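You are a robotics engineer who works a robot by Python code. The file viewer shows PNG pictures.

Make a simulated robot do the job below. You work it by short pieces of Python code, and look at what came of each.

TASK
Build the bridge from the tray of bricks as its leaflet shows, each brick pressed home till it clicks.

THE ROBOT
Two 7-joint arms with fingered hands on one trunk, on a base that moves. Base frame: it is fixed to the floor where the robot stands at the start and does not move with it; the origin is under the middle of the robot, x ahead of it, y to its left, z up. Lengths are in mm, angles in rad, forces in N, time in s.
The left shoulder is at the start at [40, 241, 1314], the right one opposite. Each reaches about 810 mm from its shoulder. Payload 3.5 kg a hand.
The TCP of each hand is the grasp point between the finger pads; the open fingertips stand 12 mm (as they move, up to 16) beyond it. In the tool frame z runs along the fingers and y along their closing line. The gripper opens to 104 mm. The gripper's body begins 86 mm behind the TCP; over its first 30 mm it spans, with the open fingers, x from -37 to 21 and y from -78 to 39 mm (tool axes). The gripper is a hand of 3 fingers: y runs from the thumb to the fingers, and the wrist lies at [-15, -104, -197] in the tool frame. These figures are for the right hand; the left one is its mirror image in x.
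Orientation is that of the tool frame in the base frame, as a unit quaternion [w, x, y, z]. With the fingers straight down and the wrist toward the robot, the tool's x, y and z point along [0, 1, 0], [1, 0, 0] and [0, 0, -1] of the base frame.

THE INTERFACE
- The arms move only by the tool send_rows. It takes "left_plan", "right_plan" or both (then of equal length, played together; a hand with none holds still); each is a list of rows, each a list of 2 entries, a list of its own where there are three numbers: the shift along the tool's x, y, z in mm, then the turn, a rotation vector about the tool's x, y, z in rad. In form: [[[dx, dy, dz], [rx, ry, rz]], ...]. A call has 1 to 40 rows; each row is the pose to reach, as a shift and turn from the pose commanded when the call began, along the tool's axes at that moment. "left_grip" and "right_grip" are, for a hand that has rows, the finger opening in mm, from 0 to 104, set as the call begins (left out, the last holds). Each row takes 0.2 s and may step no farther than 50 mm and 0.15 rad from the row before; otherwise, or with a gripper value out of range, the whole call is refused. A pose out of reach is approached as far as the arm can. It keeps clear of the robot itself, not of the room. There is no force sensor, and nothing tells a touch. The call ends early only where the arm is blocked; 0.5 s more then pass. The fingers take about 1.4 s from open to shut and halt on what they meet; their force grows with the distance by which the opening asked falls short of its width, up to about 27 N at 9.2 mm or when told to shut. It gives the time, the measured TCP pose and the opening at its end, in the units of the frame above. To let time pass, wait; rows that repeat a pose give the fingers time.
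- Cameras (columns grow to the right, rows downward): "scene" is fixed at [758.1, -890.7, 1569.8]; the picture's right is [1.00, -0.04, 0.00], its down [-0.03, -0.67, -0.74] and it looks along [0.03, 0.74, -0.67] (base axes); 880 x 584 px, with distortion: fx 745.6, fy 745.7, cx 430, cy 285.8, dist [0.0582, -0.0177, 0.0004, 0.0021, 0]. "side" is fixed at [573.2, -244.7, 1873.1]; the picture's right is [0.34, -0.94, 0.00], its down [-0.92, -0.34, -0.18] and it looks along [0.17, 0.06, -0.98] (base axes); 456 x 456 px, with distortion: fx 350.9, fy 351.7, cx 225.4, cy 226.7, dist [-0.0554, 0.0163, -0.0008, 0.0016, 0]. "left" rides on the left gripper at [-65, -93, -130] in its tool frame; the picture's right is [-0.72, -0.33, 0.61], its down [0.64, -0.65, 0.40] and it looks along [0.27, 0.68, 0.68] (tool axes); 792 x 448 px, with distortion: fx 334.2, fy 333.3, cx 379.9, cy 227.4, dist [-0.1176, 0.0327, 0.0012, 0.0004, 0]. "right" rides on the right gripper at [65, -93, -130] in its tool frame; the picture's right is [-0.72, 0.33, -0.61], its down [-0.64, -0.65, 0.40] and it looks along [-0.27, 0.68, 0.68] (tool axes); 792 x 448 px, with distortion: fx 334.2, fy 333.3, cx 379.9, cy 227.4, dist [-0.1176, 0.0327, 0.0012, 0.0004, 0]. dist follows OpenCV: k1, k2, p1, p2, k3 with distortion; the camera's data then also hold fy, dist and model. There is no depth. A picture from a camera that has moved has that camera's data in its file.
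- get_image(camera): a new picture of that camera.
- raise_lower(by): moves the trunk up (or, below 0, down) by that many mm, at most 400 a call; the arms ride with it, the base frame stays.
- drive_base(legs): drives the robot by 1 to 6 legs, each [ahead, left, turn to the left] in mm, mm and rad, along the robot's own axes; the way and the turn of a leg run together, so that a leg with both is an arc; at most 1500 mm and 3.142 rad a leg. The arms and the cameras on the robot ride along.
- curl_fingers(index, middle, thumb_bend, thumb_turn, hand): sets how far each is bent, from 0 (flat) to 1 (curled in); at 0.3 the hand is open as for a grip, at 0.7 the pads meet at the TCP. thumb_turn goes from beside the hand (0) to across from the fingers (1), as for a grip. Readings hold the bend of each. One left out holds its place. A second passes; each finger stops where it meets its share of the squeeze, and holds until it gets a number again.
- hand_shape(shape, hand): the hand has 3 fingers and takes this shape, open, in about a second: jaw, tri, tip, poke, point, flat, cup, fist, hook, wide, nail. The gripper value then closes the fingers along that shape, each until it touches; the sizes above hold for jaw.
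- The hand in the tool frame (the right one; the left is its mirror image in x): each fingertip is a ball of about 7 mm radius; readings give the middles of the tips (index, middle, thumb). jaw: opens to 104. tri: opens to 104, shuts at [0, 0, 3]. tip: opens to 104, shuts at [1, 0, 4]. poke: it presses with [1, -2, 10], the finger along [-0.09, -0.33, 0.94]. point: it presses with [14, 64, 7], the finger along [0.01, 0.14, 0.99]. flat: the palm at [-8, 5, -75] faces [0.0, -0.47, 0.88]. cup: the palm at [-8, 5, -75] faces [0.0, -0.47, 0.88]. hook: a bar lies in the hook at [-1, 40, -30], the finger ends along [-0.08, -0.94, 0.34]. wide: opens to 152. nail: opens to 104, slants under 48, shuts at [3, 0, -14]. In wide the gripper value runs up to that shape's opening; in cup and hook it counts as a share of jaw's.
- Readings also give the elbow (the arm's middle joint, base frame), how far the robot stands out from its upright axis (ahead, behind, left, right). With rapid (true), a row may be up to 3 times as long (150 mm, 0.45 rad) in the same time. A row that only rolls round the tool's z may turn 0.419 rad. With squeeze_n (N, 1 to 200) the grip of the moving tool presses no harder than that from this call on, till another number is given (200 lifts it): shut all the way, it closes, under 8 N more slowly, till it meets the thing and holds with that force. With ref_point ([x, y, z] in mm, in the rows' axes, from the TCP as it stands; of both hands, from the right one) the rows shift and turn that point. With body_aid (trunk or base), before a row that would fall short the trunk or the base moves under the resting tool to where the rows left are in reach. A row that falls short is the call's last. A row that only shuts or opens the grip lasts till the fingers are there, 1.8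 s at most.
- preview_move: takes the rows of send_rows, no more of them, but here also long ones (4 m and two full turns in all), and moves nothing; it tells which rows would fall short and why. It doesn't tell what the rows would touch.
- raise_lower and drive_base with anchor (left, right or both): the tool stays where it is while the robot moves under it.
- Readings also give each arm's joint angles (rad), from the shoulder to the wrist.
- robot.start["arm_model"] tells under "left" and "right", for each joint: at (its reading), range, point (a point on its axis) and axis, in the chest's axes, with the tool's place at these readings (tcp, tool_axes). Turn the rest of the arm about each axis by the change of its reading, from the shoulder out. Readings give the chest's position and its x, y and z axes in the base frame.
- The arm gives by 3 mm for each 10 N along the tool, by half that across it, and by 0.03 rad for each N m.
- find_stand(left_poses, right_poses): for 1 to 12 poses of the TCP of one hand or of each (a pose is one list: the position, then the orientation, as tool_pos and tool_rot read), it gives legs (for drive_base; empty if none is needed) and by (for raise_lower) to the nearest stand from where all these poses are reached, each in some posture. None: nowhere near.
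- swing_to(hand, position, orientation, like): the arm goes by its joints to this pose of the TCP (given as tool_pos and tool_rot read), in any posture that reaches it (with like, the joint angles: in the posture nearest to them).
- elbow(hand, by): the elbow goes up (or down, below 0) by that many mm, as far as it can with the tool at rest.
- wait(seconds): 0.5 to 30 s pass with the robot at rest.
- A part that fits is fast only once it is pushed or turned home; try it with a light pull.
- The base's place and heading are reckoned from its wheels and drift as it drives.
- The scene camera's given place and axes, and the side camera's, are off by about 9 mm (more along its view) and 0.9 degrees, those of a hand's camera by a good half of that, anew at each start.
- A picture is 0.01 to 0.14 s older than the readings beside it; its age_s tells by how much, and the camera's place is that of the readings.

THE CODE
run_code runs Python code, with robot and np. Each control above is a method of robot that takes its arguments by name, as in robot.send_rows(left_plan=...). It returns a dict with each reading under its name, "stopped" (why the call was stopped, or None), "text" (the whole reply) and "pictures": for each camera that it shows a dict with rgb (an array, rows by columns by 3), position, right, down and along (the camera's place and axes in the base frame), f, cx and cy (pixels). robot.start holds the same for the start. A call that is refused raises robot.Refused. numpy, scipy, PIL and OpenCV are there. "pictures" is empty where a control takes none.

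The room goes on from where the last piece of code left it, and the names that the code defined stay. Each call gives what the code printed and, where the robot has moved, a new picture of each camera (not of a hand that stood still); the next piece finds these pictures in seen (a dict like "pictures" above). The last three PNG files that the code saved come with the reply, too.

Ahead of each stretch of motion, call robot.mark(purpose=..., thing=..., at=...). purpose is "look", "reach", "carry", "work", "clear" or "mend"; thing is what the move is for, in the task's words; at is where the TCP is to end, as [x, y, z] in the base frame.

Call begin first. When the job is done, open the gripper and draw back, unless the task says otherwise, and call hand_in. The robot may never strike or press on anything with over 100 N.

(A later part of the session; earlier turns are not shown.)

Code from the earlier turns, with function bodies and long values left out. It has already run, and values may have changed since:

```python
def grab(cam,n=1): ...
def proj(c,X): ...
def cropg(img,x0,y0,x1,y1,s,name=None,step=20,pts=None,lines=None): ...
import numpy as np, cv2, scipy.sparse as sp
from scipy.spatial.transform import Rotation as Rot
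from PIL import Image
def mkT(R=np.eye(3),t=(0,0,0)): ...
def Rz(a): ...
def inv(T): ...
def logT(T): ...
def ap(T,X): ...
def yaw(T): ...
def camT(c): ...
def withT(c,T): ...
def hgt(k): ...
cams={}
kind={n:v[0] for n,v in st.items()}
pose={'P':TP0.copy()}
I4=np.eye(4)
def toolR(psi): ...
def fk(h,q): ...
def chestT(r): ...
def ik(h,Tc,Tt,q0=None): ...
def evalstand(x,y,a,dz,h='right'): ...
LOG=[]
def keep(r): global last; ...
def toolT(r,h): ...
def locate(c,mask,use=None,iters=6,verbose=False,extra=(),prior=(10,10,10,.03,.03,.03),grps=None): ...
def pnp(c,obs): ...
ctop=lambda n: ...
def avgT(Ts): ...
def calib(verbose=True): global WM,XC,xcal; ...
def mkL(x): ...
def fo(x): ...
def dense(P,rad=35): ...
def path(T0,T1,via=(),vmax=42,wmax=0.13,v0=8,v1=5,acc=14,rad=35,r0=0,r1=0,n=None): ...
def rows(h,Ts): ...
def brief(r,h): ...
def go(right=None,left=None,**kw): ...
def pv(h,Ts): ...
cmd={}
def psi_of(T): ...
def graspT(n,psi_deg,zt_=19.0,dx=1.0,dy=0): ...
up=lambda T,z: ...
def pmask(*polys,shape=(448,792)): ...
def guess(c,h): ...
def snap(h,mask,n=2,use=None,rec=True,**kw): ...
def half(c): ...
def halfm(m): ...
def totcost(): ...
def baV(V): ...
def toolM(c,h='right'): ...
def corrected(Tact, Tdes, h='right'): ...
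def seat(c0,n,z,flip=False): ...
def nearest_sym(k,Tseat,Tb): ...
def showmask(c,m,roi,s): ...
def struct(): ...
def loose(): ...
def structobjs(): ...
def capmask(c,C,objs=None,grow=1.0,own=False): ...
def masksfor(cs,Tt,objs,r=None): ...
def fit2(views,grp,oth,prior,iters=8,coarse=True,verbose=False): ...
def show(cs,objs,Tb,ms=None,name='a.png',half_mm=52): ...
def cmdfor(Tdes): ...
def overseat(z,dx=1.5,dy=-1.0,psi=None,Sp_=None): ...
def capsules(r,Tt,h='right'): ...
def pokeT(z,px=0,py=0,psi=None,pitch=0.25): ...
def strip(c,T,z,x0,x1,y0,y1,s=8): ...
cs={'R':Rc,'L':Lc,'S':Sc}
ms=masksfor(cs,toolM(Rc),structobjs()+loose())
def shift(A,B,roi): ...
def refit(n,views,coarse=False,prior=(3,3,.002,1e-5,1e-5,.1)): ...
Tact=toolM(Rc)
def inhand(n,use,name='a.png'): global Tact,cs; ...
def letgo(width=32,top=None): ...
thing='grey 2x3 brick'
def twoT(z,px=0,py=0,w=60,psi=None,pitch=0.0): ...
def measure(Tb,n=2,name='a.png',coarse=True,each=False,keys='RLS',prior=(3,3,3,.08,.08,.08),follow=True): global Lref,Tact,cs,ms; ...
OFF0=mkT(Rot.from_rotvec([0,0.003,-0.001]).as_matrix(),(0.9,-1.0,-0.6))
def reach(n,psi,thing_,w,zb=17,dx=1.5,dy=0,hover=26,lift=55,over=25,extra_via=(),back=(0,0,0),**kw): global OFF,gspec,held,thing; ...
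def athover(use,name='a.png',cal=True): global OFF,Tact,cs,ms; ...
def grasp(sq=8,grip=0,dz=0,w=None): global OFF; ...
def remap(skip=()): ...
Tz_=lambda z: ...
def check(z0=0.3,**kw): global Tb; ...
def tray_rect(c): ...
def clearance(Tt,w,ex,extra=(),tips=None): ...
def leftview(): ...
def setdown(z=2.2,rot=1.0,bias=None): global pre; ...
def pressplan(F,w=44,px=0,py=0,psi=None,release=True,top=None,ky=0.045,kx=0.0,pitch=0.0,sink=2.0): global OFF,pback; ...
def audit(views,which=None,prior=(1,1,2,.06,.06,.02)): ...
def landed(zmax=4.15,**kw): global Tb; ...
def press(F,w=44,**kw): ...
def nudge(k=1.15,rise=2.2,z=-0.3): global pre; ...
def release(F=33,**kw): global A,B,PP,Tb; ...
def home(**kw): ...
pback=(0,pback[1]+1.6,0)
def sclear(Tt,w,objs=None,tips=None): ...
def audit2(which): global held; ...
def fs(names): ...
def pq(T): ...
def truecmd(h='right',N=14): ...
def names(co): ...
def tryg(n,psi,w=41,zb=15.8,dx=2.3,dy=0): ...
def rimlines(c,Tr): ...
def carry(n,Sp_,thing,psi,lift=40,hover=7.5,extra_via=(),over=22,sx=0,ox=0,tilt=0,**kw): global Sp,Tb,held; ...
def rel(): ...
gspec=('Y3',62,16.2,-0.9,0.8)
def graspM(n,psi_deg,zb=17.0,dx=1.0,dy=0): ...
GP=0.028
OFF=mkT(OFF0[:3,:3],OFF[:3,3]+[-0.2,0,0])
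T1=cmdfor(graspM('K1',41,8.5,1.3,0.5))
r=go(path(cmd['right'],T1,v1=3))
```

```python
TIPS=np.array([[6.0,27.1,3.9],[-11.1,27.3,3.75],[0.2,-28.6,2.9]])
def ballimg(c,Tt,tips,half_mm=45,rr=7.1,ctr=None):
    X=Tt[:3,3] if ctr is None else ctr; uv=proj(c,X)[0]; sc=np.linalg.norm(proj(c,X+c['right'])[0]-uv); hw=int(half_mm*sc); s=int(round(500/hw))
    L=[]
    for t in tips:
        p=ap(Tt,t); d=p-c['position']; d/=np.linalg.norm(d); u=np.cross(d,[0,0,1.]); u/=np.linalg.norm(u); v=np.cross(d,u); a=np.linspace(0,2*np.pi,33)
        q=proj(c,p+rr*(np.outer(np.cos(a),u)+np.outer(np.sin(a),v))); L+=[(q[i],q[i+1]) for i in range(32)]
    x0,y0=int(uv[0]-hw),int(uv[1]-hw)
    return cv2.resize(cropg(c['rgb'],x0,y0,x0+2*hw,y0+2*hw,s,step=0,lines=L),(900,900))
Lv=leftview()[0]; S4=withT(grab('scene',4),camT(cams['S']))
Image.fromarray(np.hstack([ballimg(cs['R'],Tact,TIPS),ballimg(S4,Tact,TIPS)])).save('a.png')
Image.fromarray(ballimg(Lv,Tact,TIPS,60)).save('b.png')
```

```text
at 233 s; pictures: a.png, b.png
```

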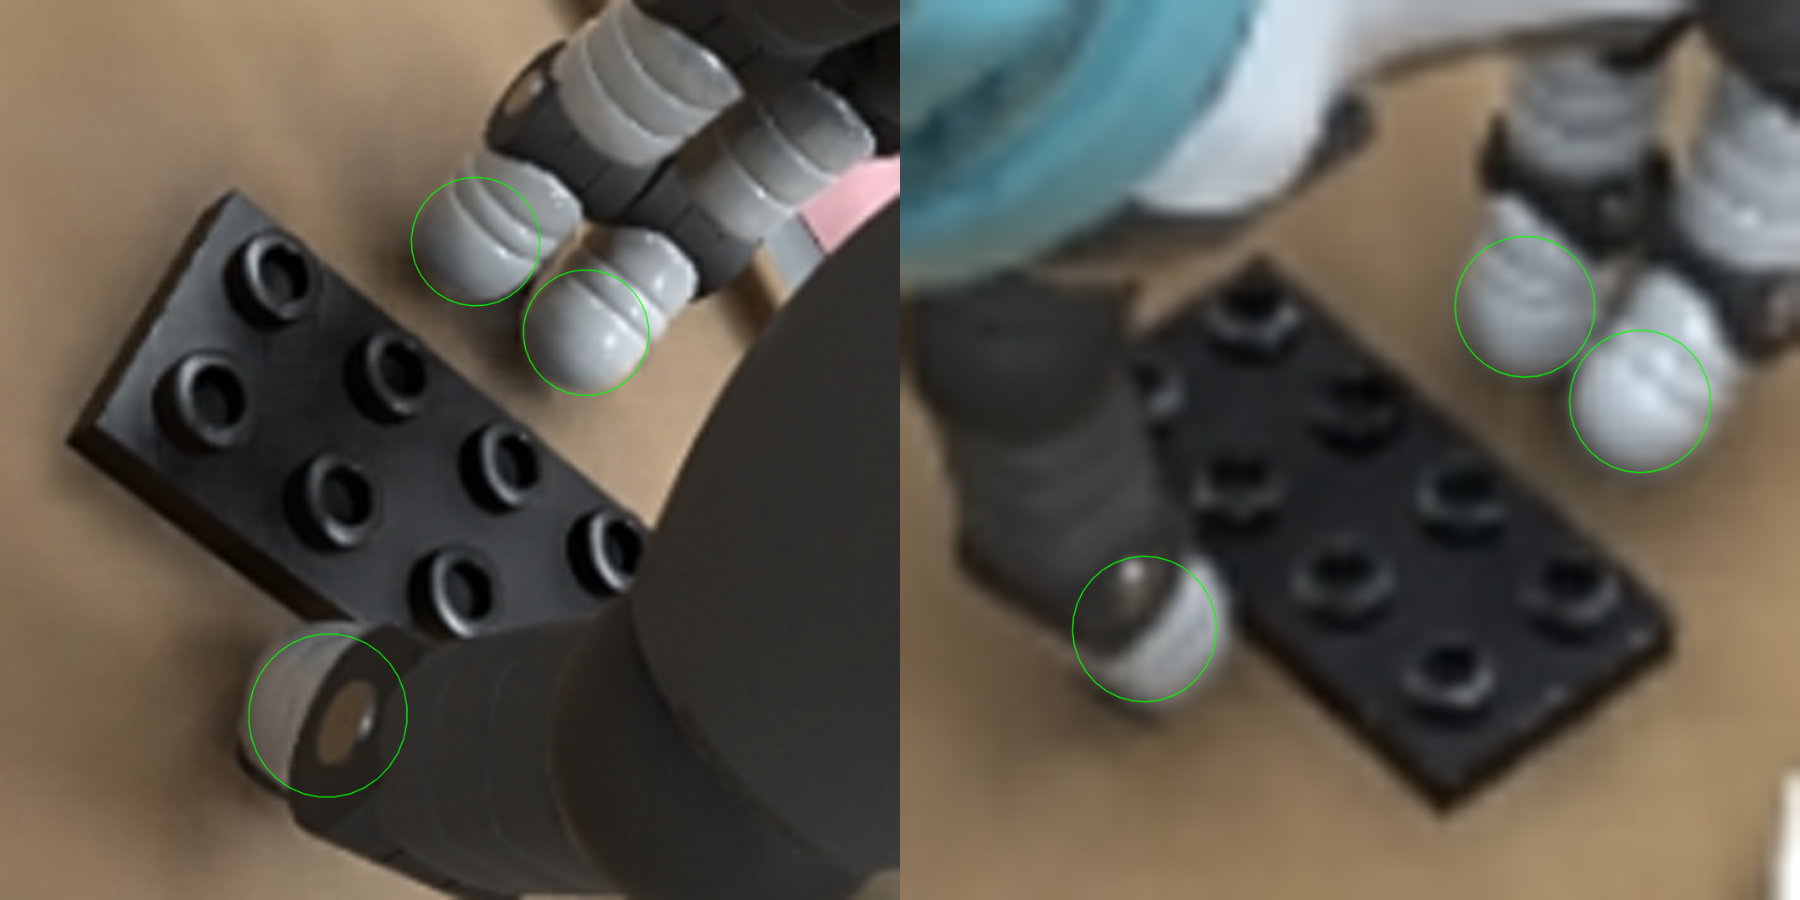

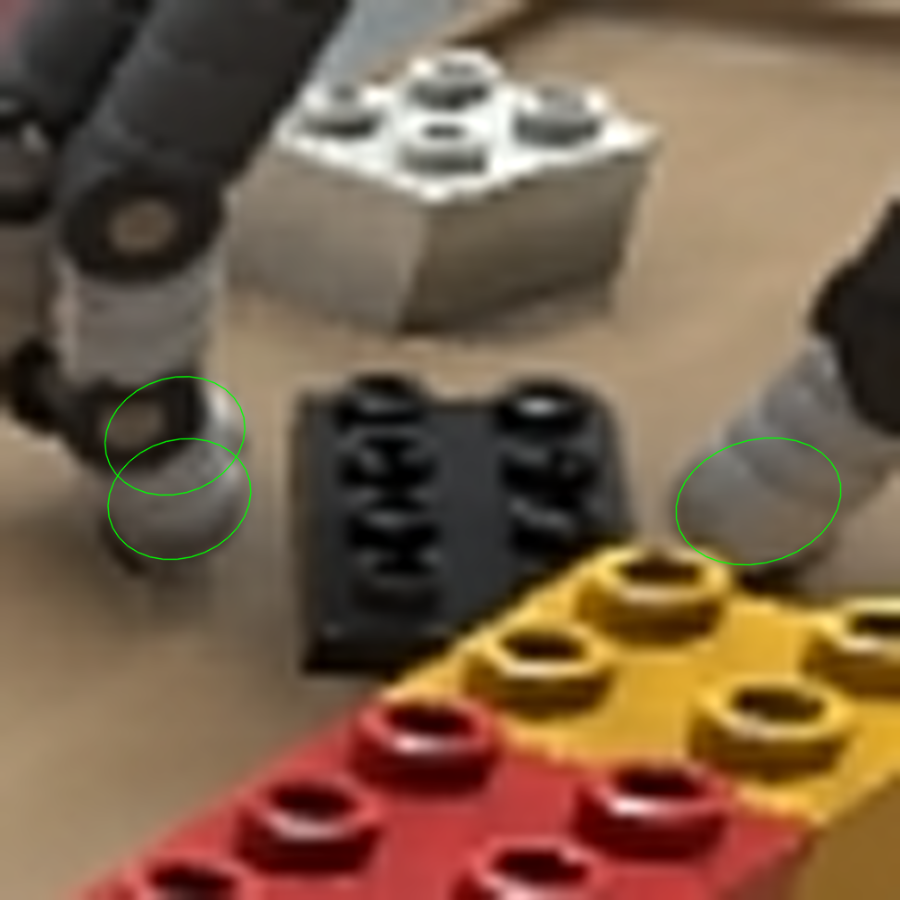

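```python
r=go([up(cmd['right'],1.3)@mkT(t=(0,-1,0))],right_grip=25.5,squeeze_n=200)
K1_0=pose['K1'].copy()
Tb,Tin=inhand('K1',['W3','P','K2'])
print('ball centres in plate frame',[ap(inv(Tin),p).round(1).tolist() for p in np.array(last['right_fingertips'])])
```

```text
right t 233.6 stop None pos [774.1, -205.5, 760.3] read-cmd(tool) [ 0.8 -1.5 -5.2] [ 0.005  0.002 -0.002] grip 27.1 tips [[6.1, 18.5, 3.4], [-10.9, 20.0, 4.4], [0.4, -26.7, 4.3]] q [0.29, 0.607, -0.29, 1.407, 0.915, -0.84, -0.452]
actual-cmd [ 0.015 -0.637 -4.462  0.001  0.002 -0.001] brick moved [-0.316  1.598 -0.228  0.003  0.008 -0.002]
brick in tool [-0.02 -1.41 13.67] up [ 0.007  0.03  -1.   ] yaw 0.002 [0.58, 0.29]
ball centres in plate frame [[6.1, -19.6, 10.9], [-10.9, -21.2, 9.8], [0.3, 25.6, 8.6]]
at 234 s; pictures: scene, right, side, a.png
```

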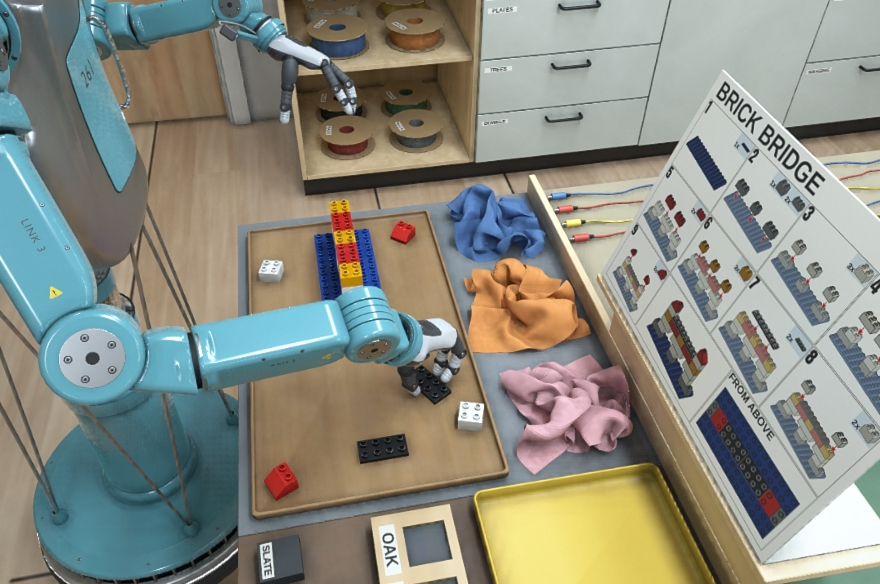

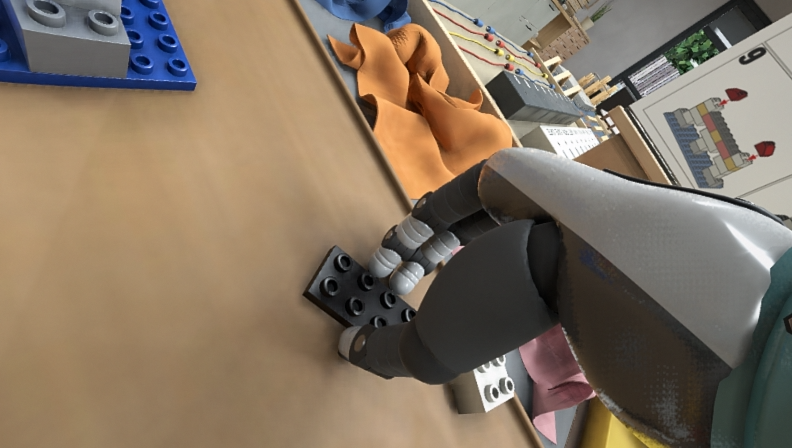

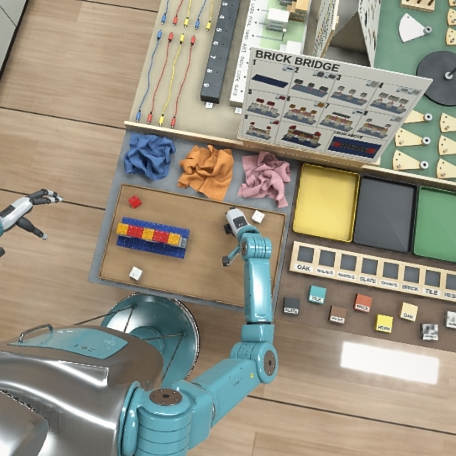

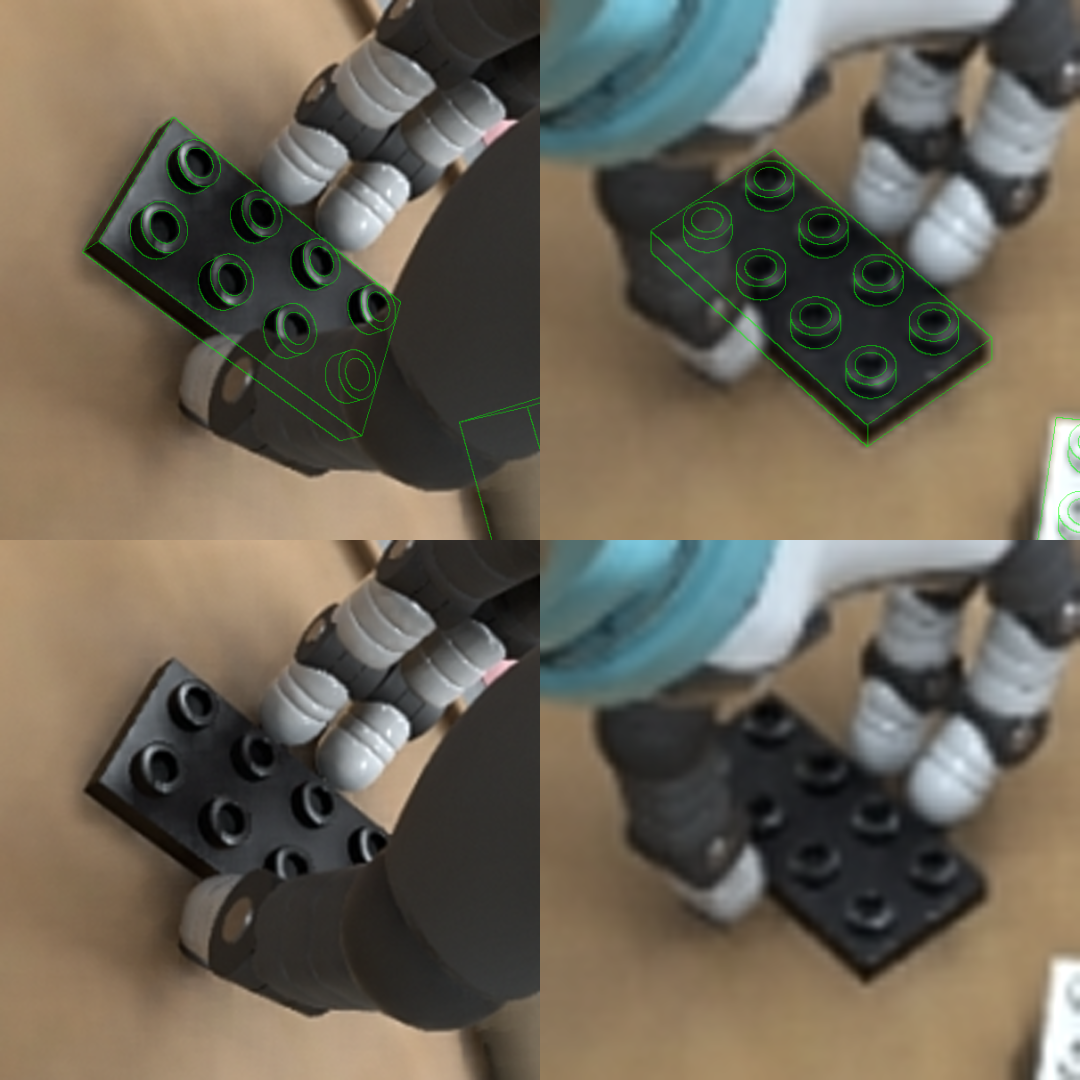

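```python
T=up(cmd['right'],2.6)@mkT(Rot.from_rotvec([0.028,0,0]).as_matrix())
r=go([T,T])
Tb,Tin=inhand('K1',['W3','P','K2'])
print('ball centres in plate frame',[ap(inv(Tin),p).round(1).tolist() for p in np.array(last['right_fingertips'])])
```

```text
right t 234.3 stop None pos [773.7, -205.4, 760.7] read-cmd(tool) [ 1.2 -1.9 -2.9] [ 0.001  0.002 -0.001] grip 27.1 tips [[5.6, 17.3, 3.0], [-10.9, 18.1, 4.3], [0.1, -22.4, 3.0]] q [0.302, 0.607, -0.298, 1.41, 0.894, -0.867, -0.429]
actual-cmd [ 0.416 -1.109 -2.089 -0.001  0.001 -0.002] brick moved [-0.418  2.289 -0.192  0.005  0.011  0.01 ]
brick in tool [-0.5  -1.41 13.91] up [ 0.01   0.006 -1.   ] yaw -0.01 [0.64, 0.27]
ball centres in plate frame [[5.8, -18.7, 11.1], [-10.7, -19.3, 9.6], [0.7, 21.1, 10.8]]
at 235 s; pictures: scene, side, a.png
```

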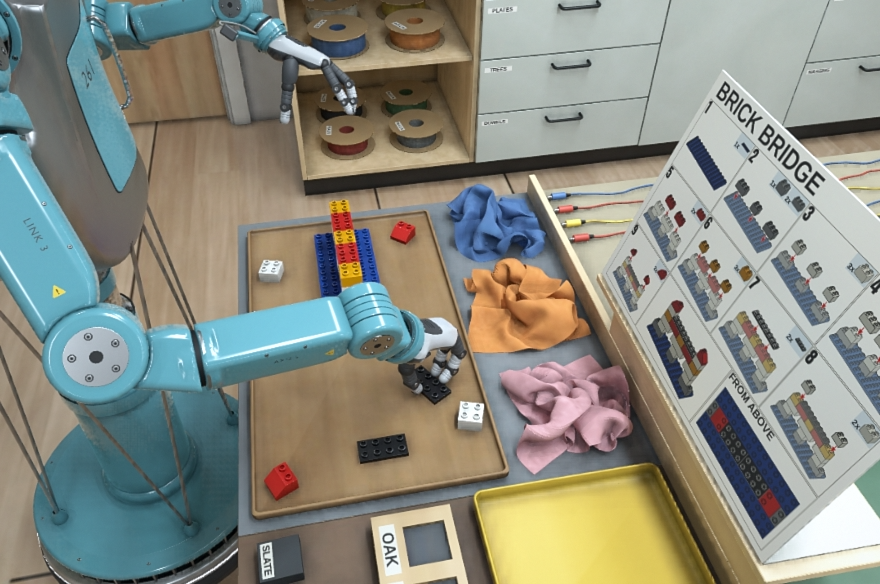

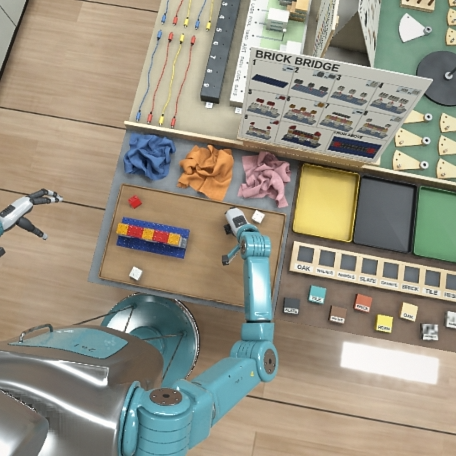

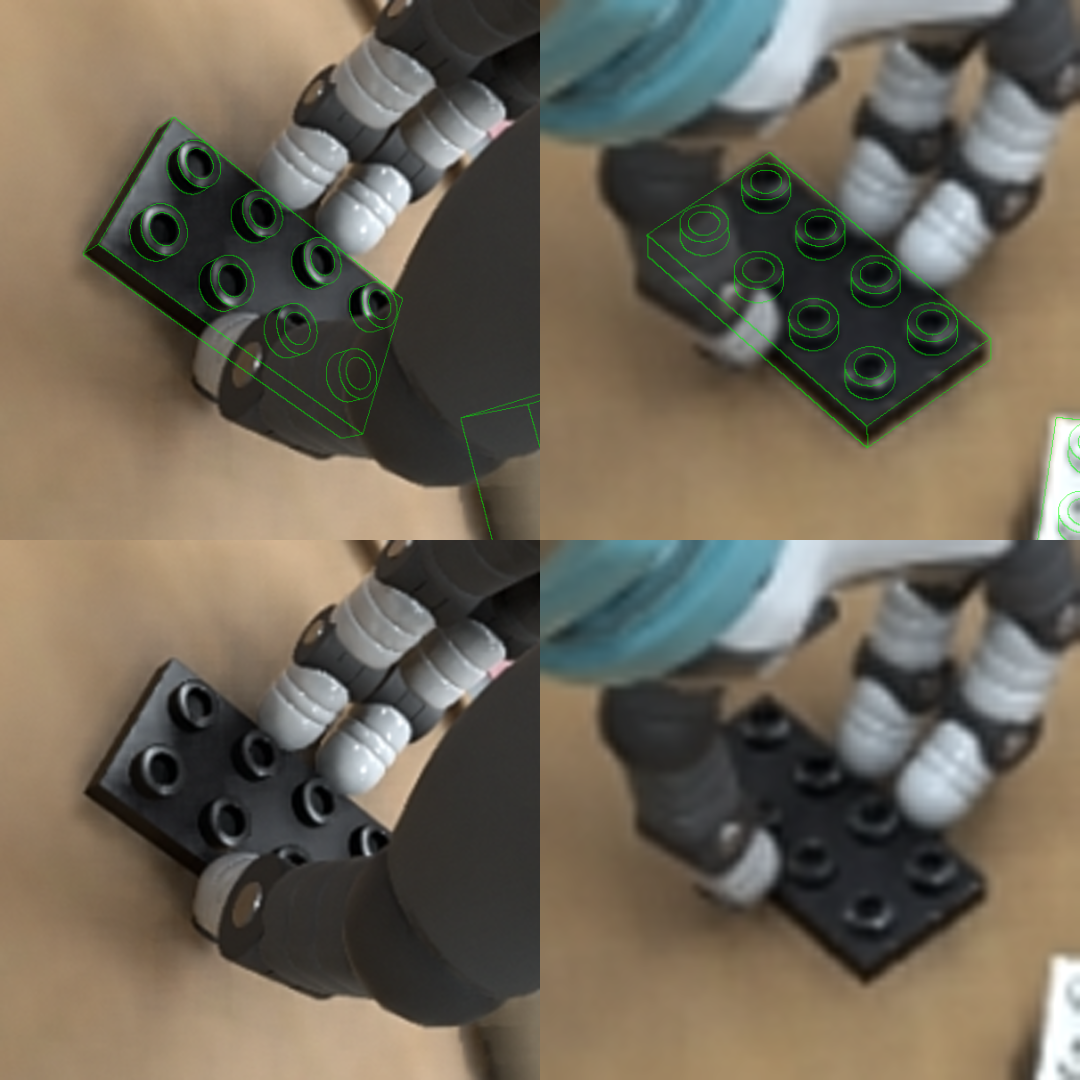

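```python
T=cmd['right'].copy(); Tin0=Tin.copy()
r=go([up(T,5),up(T,13)])
def inair(n,Tin,use,name='a.png'):
    global cs,Tact,ms
    R_=grab('right',2); cs={'R':guess(R_,'right'),'S':withT(grab('scene',2),camT(cams['S']))}
    oth=structobjs()+[(kind[m],pose[m]) for m in pose if m not in ('P',n)]
    ms=masksfor(cs,toolM(cs['R']),oth+[(kind[n],toolM(cs['R'])@Tin)])
    cs['R'],_=locate(cs['R'],ms['R'],use=use,extra=structobjs()[1:],iters=6,prior=(2,2,2,.005,.005,.005)); Tact=toolM(cs['R']); best=None
    for T0 in (Tact@Tin,pose[n]):
        ms=masksfor(cs,Tact,oth+[(kind[n],T0)])
        Tb,Ls,C=fit2([(cs[k],ms[k]) for k in cs],(T0,[(kind[n],I4)]),oth,prior=(3,3,3,.1,.1,.08)); c=np.mean([l['cost'] for l in Ls if l])
        if best is None or c<best[0]: best=(c,Tb)
    Tb=best[1]; Ti=inv(Tact)@Tb; print('cost',round(best[0],2),'height',(Tb[2,3]-pose[n][2,3]).round(1),'in tool',Ti[:3,3].round(2),'change',logT(inv(Tin)@Ti).round(3))
    show(cs,oth+[(kind[n],Tb)],Tb,None,name); return Tb,Ti
Tb,Ti1=inair('K1',Tin0,['W3','P'])
```

```text
right t 236.5 stop None pos [774.2, -205.3, 770.7] read-cmd(tool) [ 0.9 -1.5  0.1] [ 0.002 -0.001 -0.001] grip 25.2 tips [[6.1, 19.7, 4.2], [-11.3, 20.7, 4.1], [1.0, -22.0, 3.3]] q [0.298, 0.623, -0.29, 1.456, 0.885, -0.895, -0.398]
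cost 0.44 height 0.1 in tool [-0.64 -1.25 24.62] change [ -0.039  -0.221 -10.708   0.004  -0.001   0.   ]
at 236 s; pictures: scene, right, side, a.png
```

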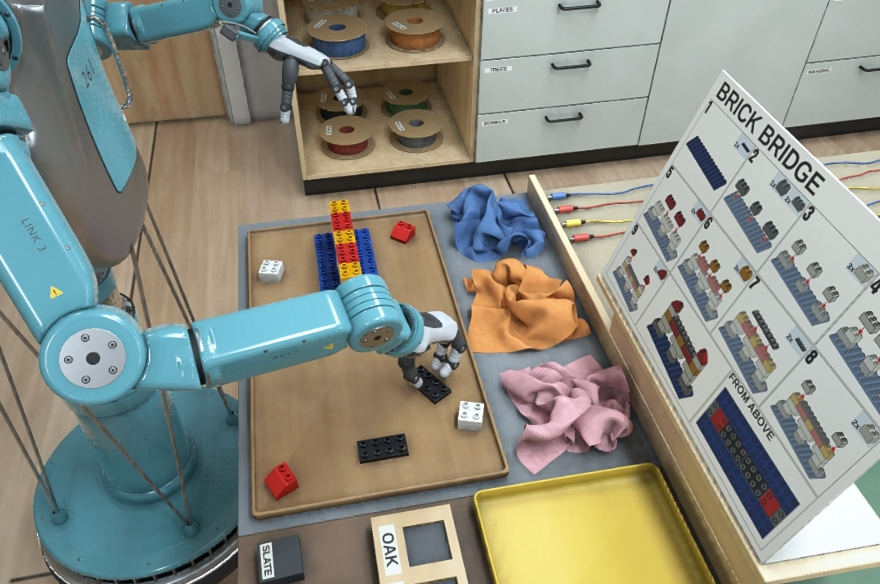

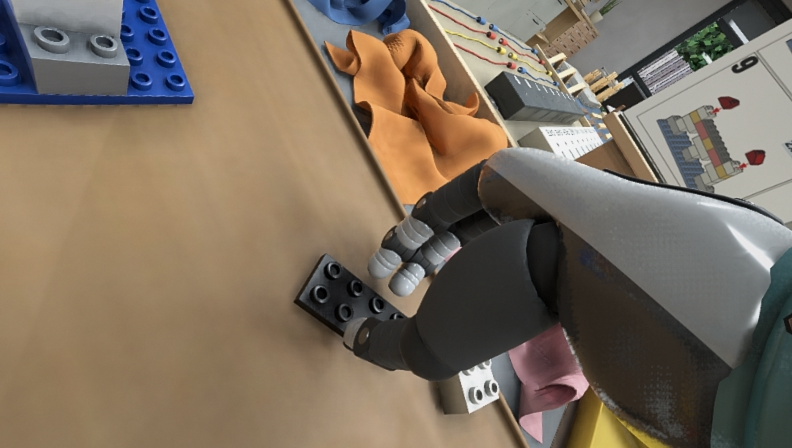

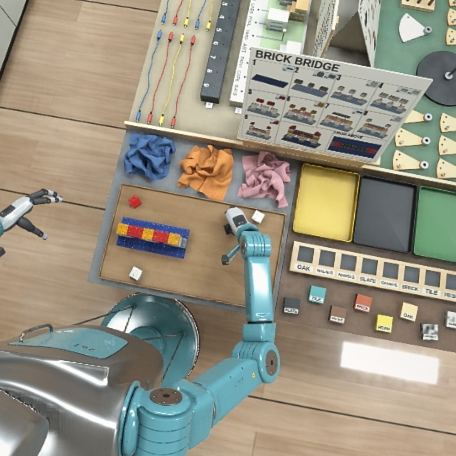

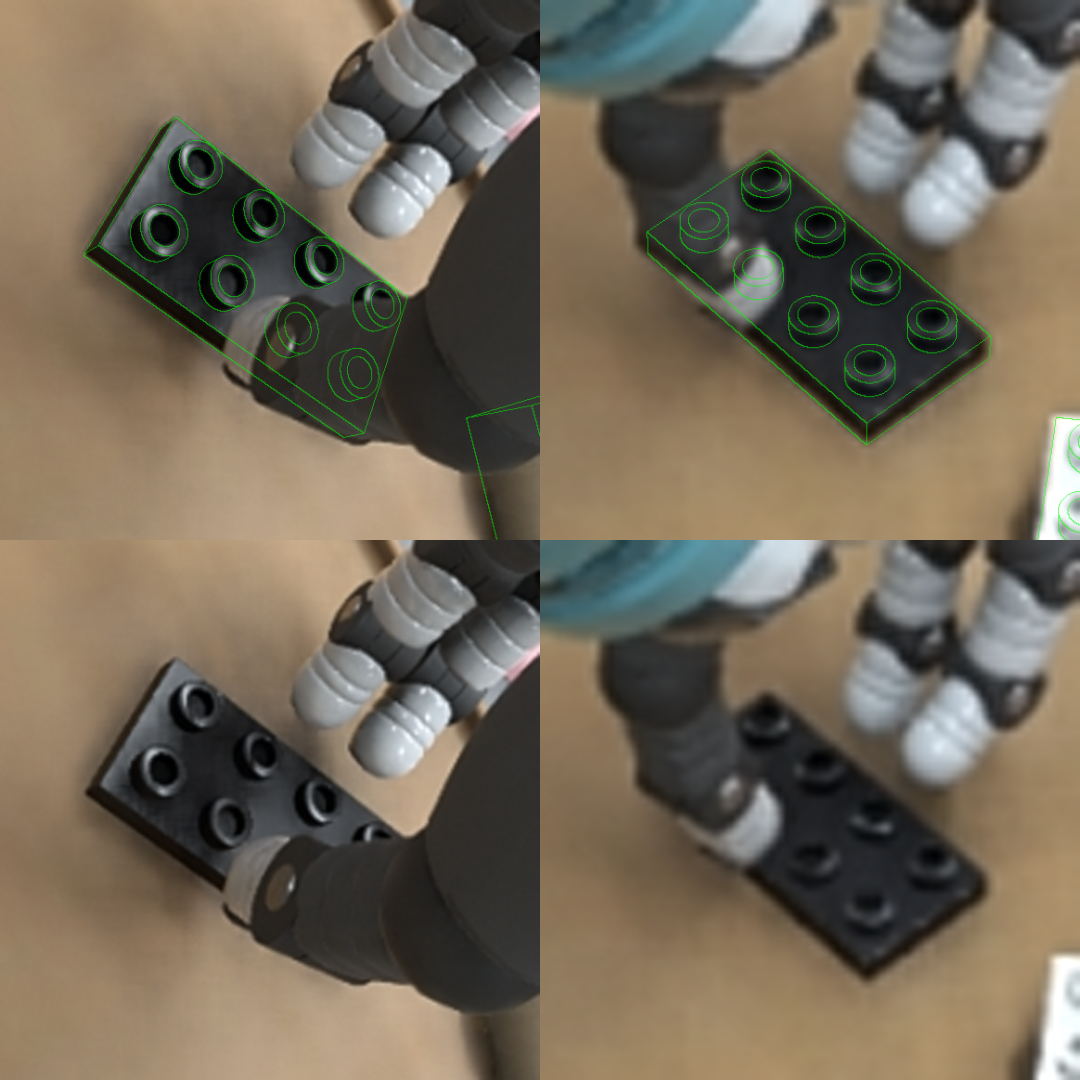

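```python
pose['K1']=mkT(Rz(yaw(Tb))[:3,:3],np.r_[Tb[:2,3],K1_0[2,3]])
robot.mark(purpose='mend',thing=thing,at=cmdfor(graspM('K1',41,2,0,0))[:3,3].round().tolist())
r=keep(robot.hand_shape(shape='nail',hand='right')); print(r['right_shape'],r['right_fingertips'],r['right_bend'],r['right_grip_width'])
GP=0.0; OFF=mkT(OFF0[:3,:3],(0.6,-0.8,-0.3))
T1=cmdfor(graspM('K1',41,25,-1.5,0))
r=go([T1],right_grip=42)
print(r['right_fingertips'],r['right_bend'],r['right_grip_width'])
```

```text
nail [[0.8, 57.7, 2.7], [-8.3, -3.4, -45.0], [-0.3, -58.7, 1.8]] [0.3, 0.91, 0.33, 0.97] 99.1
right t 238.1 stop None pos [773.9, -206.8, 770.9] read-cmd(tool) [ 1.9 -1.1 -0.1] [-0.001  0.002 -0.   ] grip 55.1 tips [[0.6, 32.9, -7.7], [-8.9, -3.3, -47.2], [2.2, -34.4, -8.9]] q [0.298, 0.63, -0.29, 1.45, 0.904, -0.895, -0.417]
[[0.6, 32.9, -7.7], [-8.9, -3.3, -47.2], [2.2, -34.4, -8.9]] [0.55, 0.93, 0.38, 1.0] 55.1
at 238 s; pictures: scene, right, side
```

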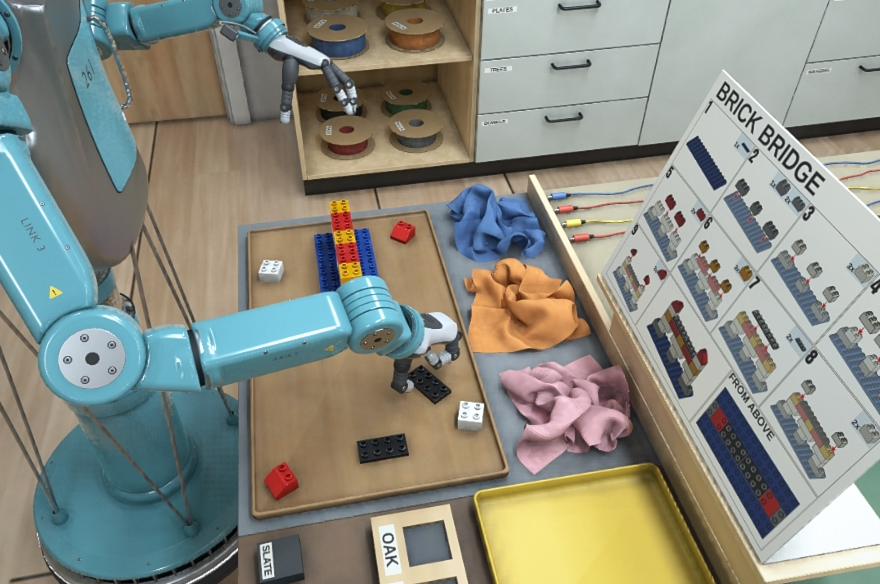

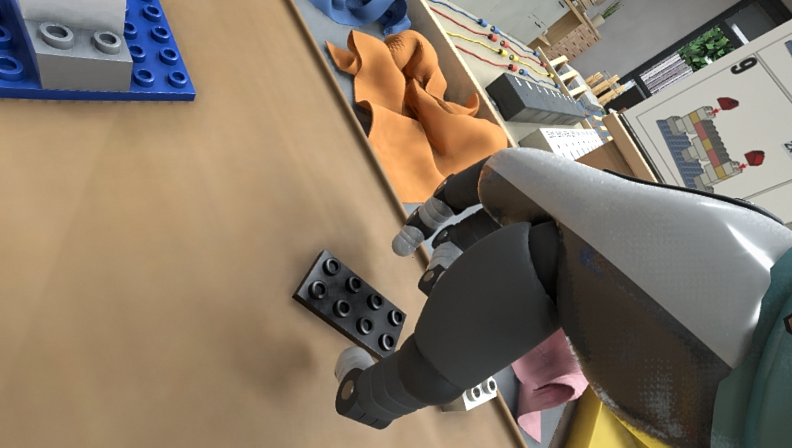

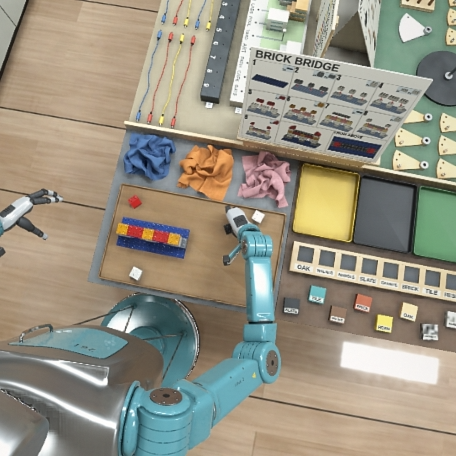

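```python
r=robot.get_image(camera='right'); print(r.get('right_fingertips'),r.get('right_grip_width'),r['t'] if 't' in r else None)
R_=guess(grab('right',2),'right'); Tact=toolM(R_)
Lv=leftview()[0]; S4=withT(grab('scene',4),camT(cams['S']))
tp=np.array(r.get('right_fingertips',last['right_fingertips']))[[0,2]]
Image.fromarray(np.hstack([ballimg(R_,Tact,tp,55),ballimg(S4,Tact,tp,55)])).save('a.png')
Image.fromarray(ballimg(Lv,Tact,tp,60)).save('b.png')
```

```text
None None None
at 238 s; pictures: a.png, b.png
```

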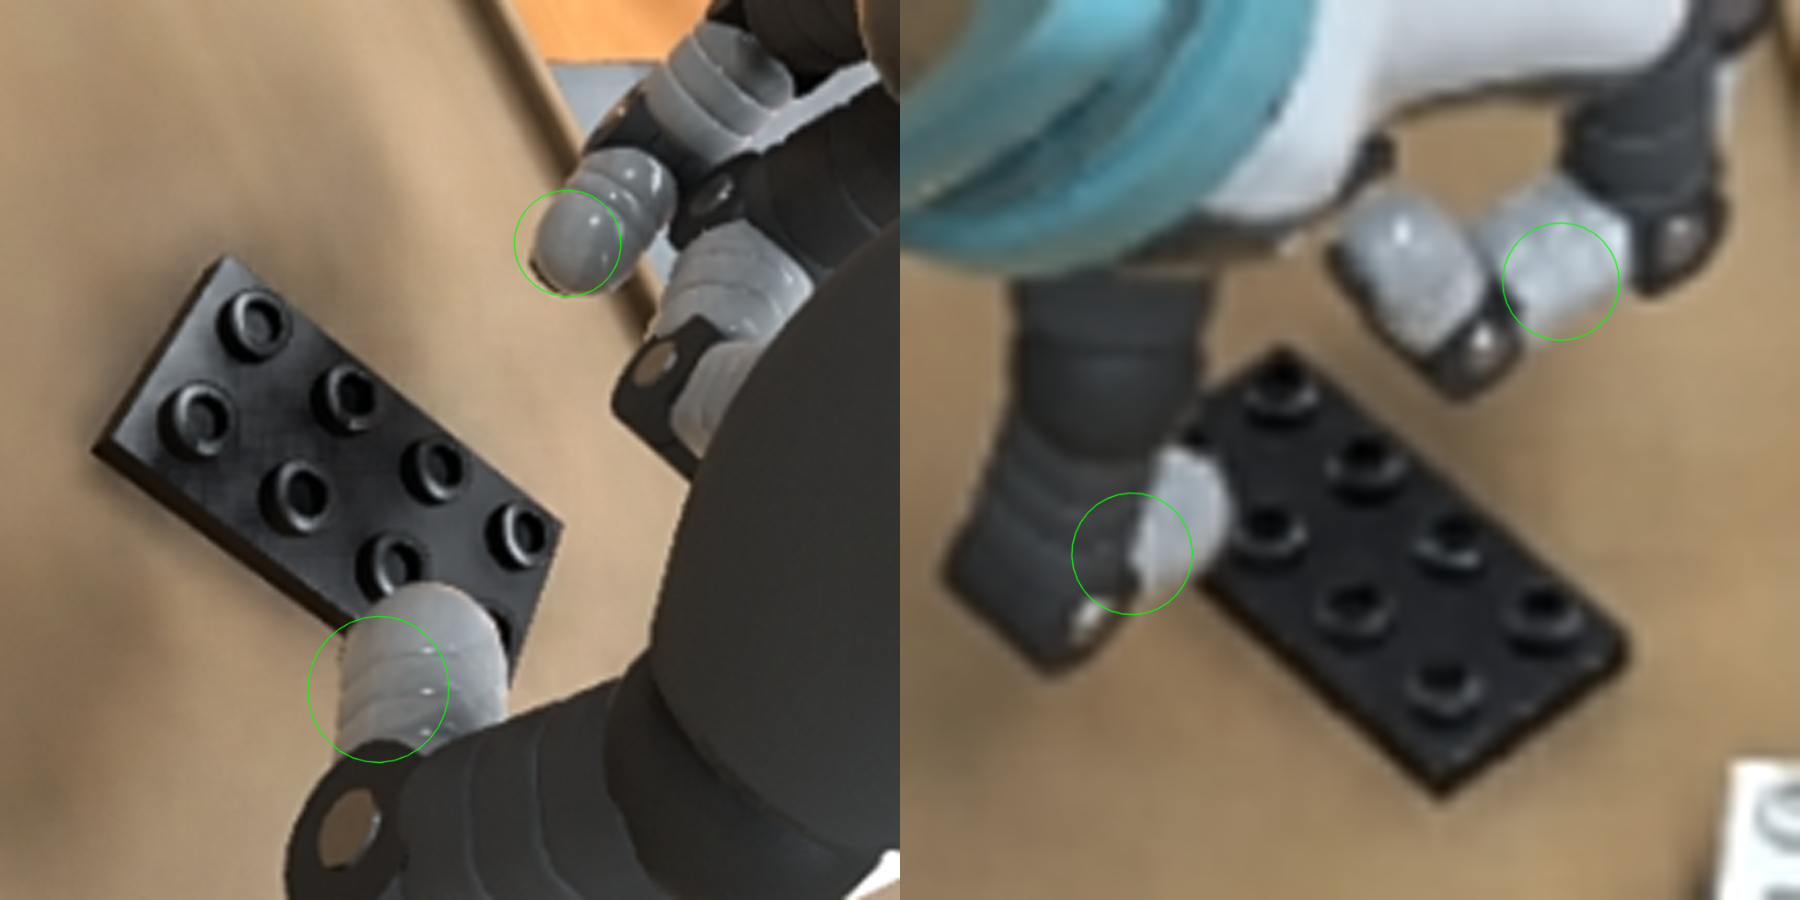

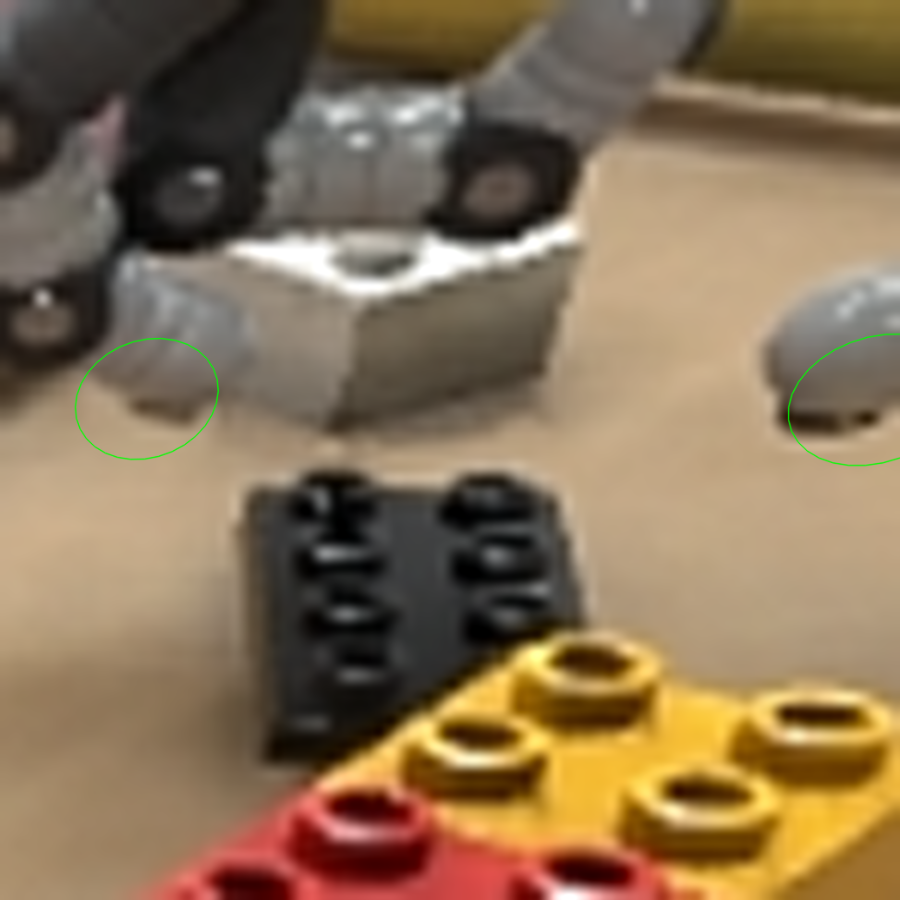

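```python
def capsules(r,Tt,h='right'):
    ti,tm,tt=[np.array(v) for v in r[h+'_fingertips']]; C=[]; sx=1 if h=='right' else -1; nail=r.get(h+'_shape')=='nail'
    for t,x in ((ti,11*sx),(tm,-12*sx)):
        o=t[1]-17
        if nail and x>0: a=t+[1.5,16,-4]; b=np.array([x,t[1]+20,-42])
        elif nail: a=np.array([-10,8,-33]); b=np.array([x,32,-34])
        elif t[2]>-5: a=np.array([(t[0]*0.7+x*0.3),t[1]+10-0.1*o,t[2]-11]); b=np.array([x,36+0.55*o,-32])
        else: a=t+[0,10,8]; b=np.array([x,15,-28])
        c=np.array([x,24,-74]); C+=[(t,a,8),(a,b,9.5),(b,c,10.5)]
    o=tt[1]+18.5
    if nail: a=tt+[0,-20,-3]; b=np.array([0,tt[1]-17,-46])
    elif tt[2]>-5: a=np.array([tt[0],tt[1]-7-0.25*o,tt[2]-17]); b=np.array([0,-34+0.4*o,-43])
    else: a=tt+[-5,-14,8]; b=np.array([3,-25,-48])
    c=np.array([0,-29,-82])
    C+=[(tt,a,9 if nail else 8.5),(a,b,11),(b+[0,2,-8],c,17),((0,12,-90),(-8*sx,-48,-128),28),((-8*sx,-55,-140),(-15*sx,-104,-197),45),((68*sx,-100,-142),(-15*sx,-90,-170),19)]
    C=[(ap(Tt,a),ap(Tt,b),rr) for a,b,rr in C]
    el=ap(inv(WM),r[h+'_elbow']); C.append((ap(Tt,(-15*sx,-104,-197)),el,50)); C.append((el,el,60))
    return C
T1=cmdfor(graspM('K1',41,-0.5,-2,0))
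r=go(path(cmd['right'],T1,v1=4))
Tb,Tin=inhand('K1',['W3','P','K2'])
tp=np.array(last['right_fingertips']); print('ball centres in plate frame',[ap(inv(Tin),p).round(1).tolist() for p in tp])
Lv=leftview()[0]
Image.fromarray(ballimg(Lv,Tact,tp[[0,2]],55,ctr=Tb[:3,3]+[0,0,12])).save('b.png')
Image.fromarray(showmask(cs['R'],masksfor(cs,Tact,structobjs()+loose())['R'],(260,160,500,420),3)).save('c.png')
```

```text
right t 239.5 stop None pos [773.6, -208.0, 744.7] read-cmd(tool) [ 1.7 -2.2  0.6] [-0.003  0.003 -0.   ] grip 42.3 tips [[1.4, 27.6, -14.4], [-8.9, -3.3, -47.2], [1.0, -28.4, -14.6]] q [0.311, 0.595, -0.309, 1.347, 0.923, -0.831, -0.489]
actual-cmd [ 0.151 -0.898  0.684 -0.     0.004 -0.002] brick moved [-0.343 -0.125 -0.301  0.014  0.014 -0.002]
brick in tool [ 2.11  0.23 -1.18] up [ 0.015  0.014 -1.   ] yaw 0.003 [0.61, 0.27]
ball centres in plate frame [[-0.8, -27.2, 13.6], [-11.7, 4.1, 45.8], [-1.4, 28.8, 13.0]]
at 240 s; pictures: scene, right, side, a.png, b.png, c.png
```

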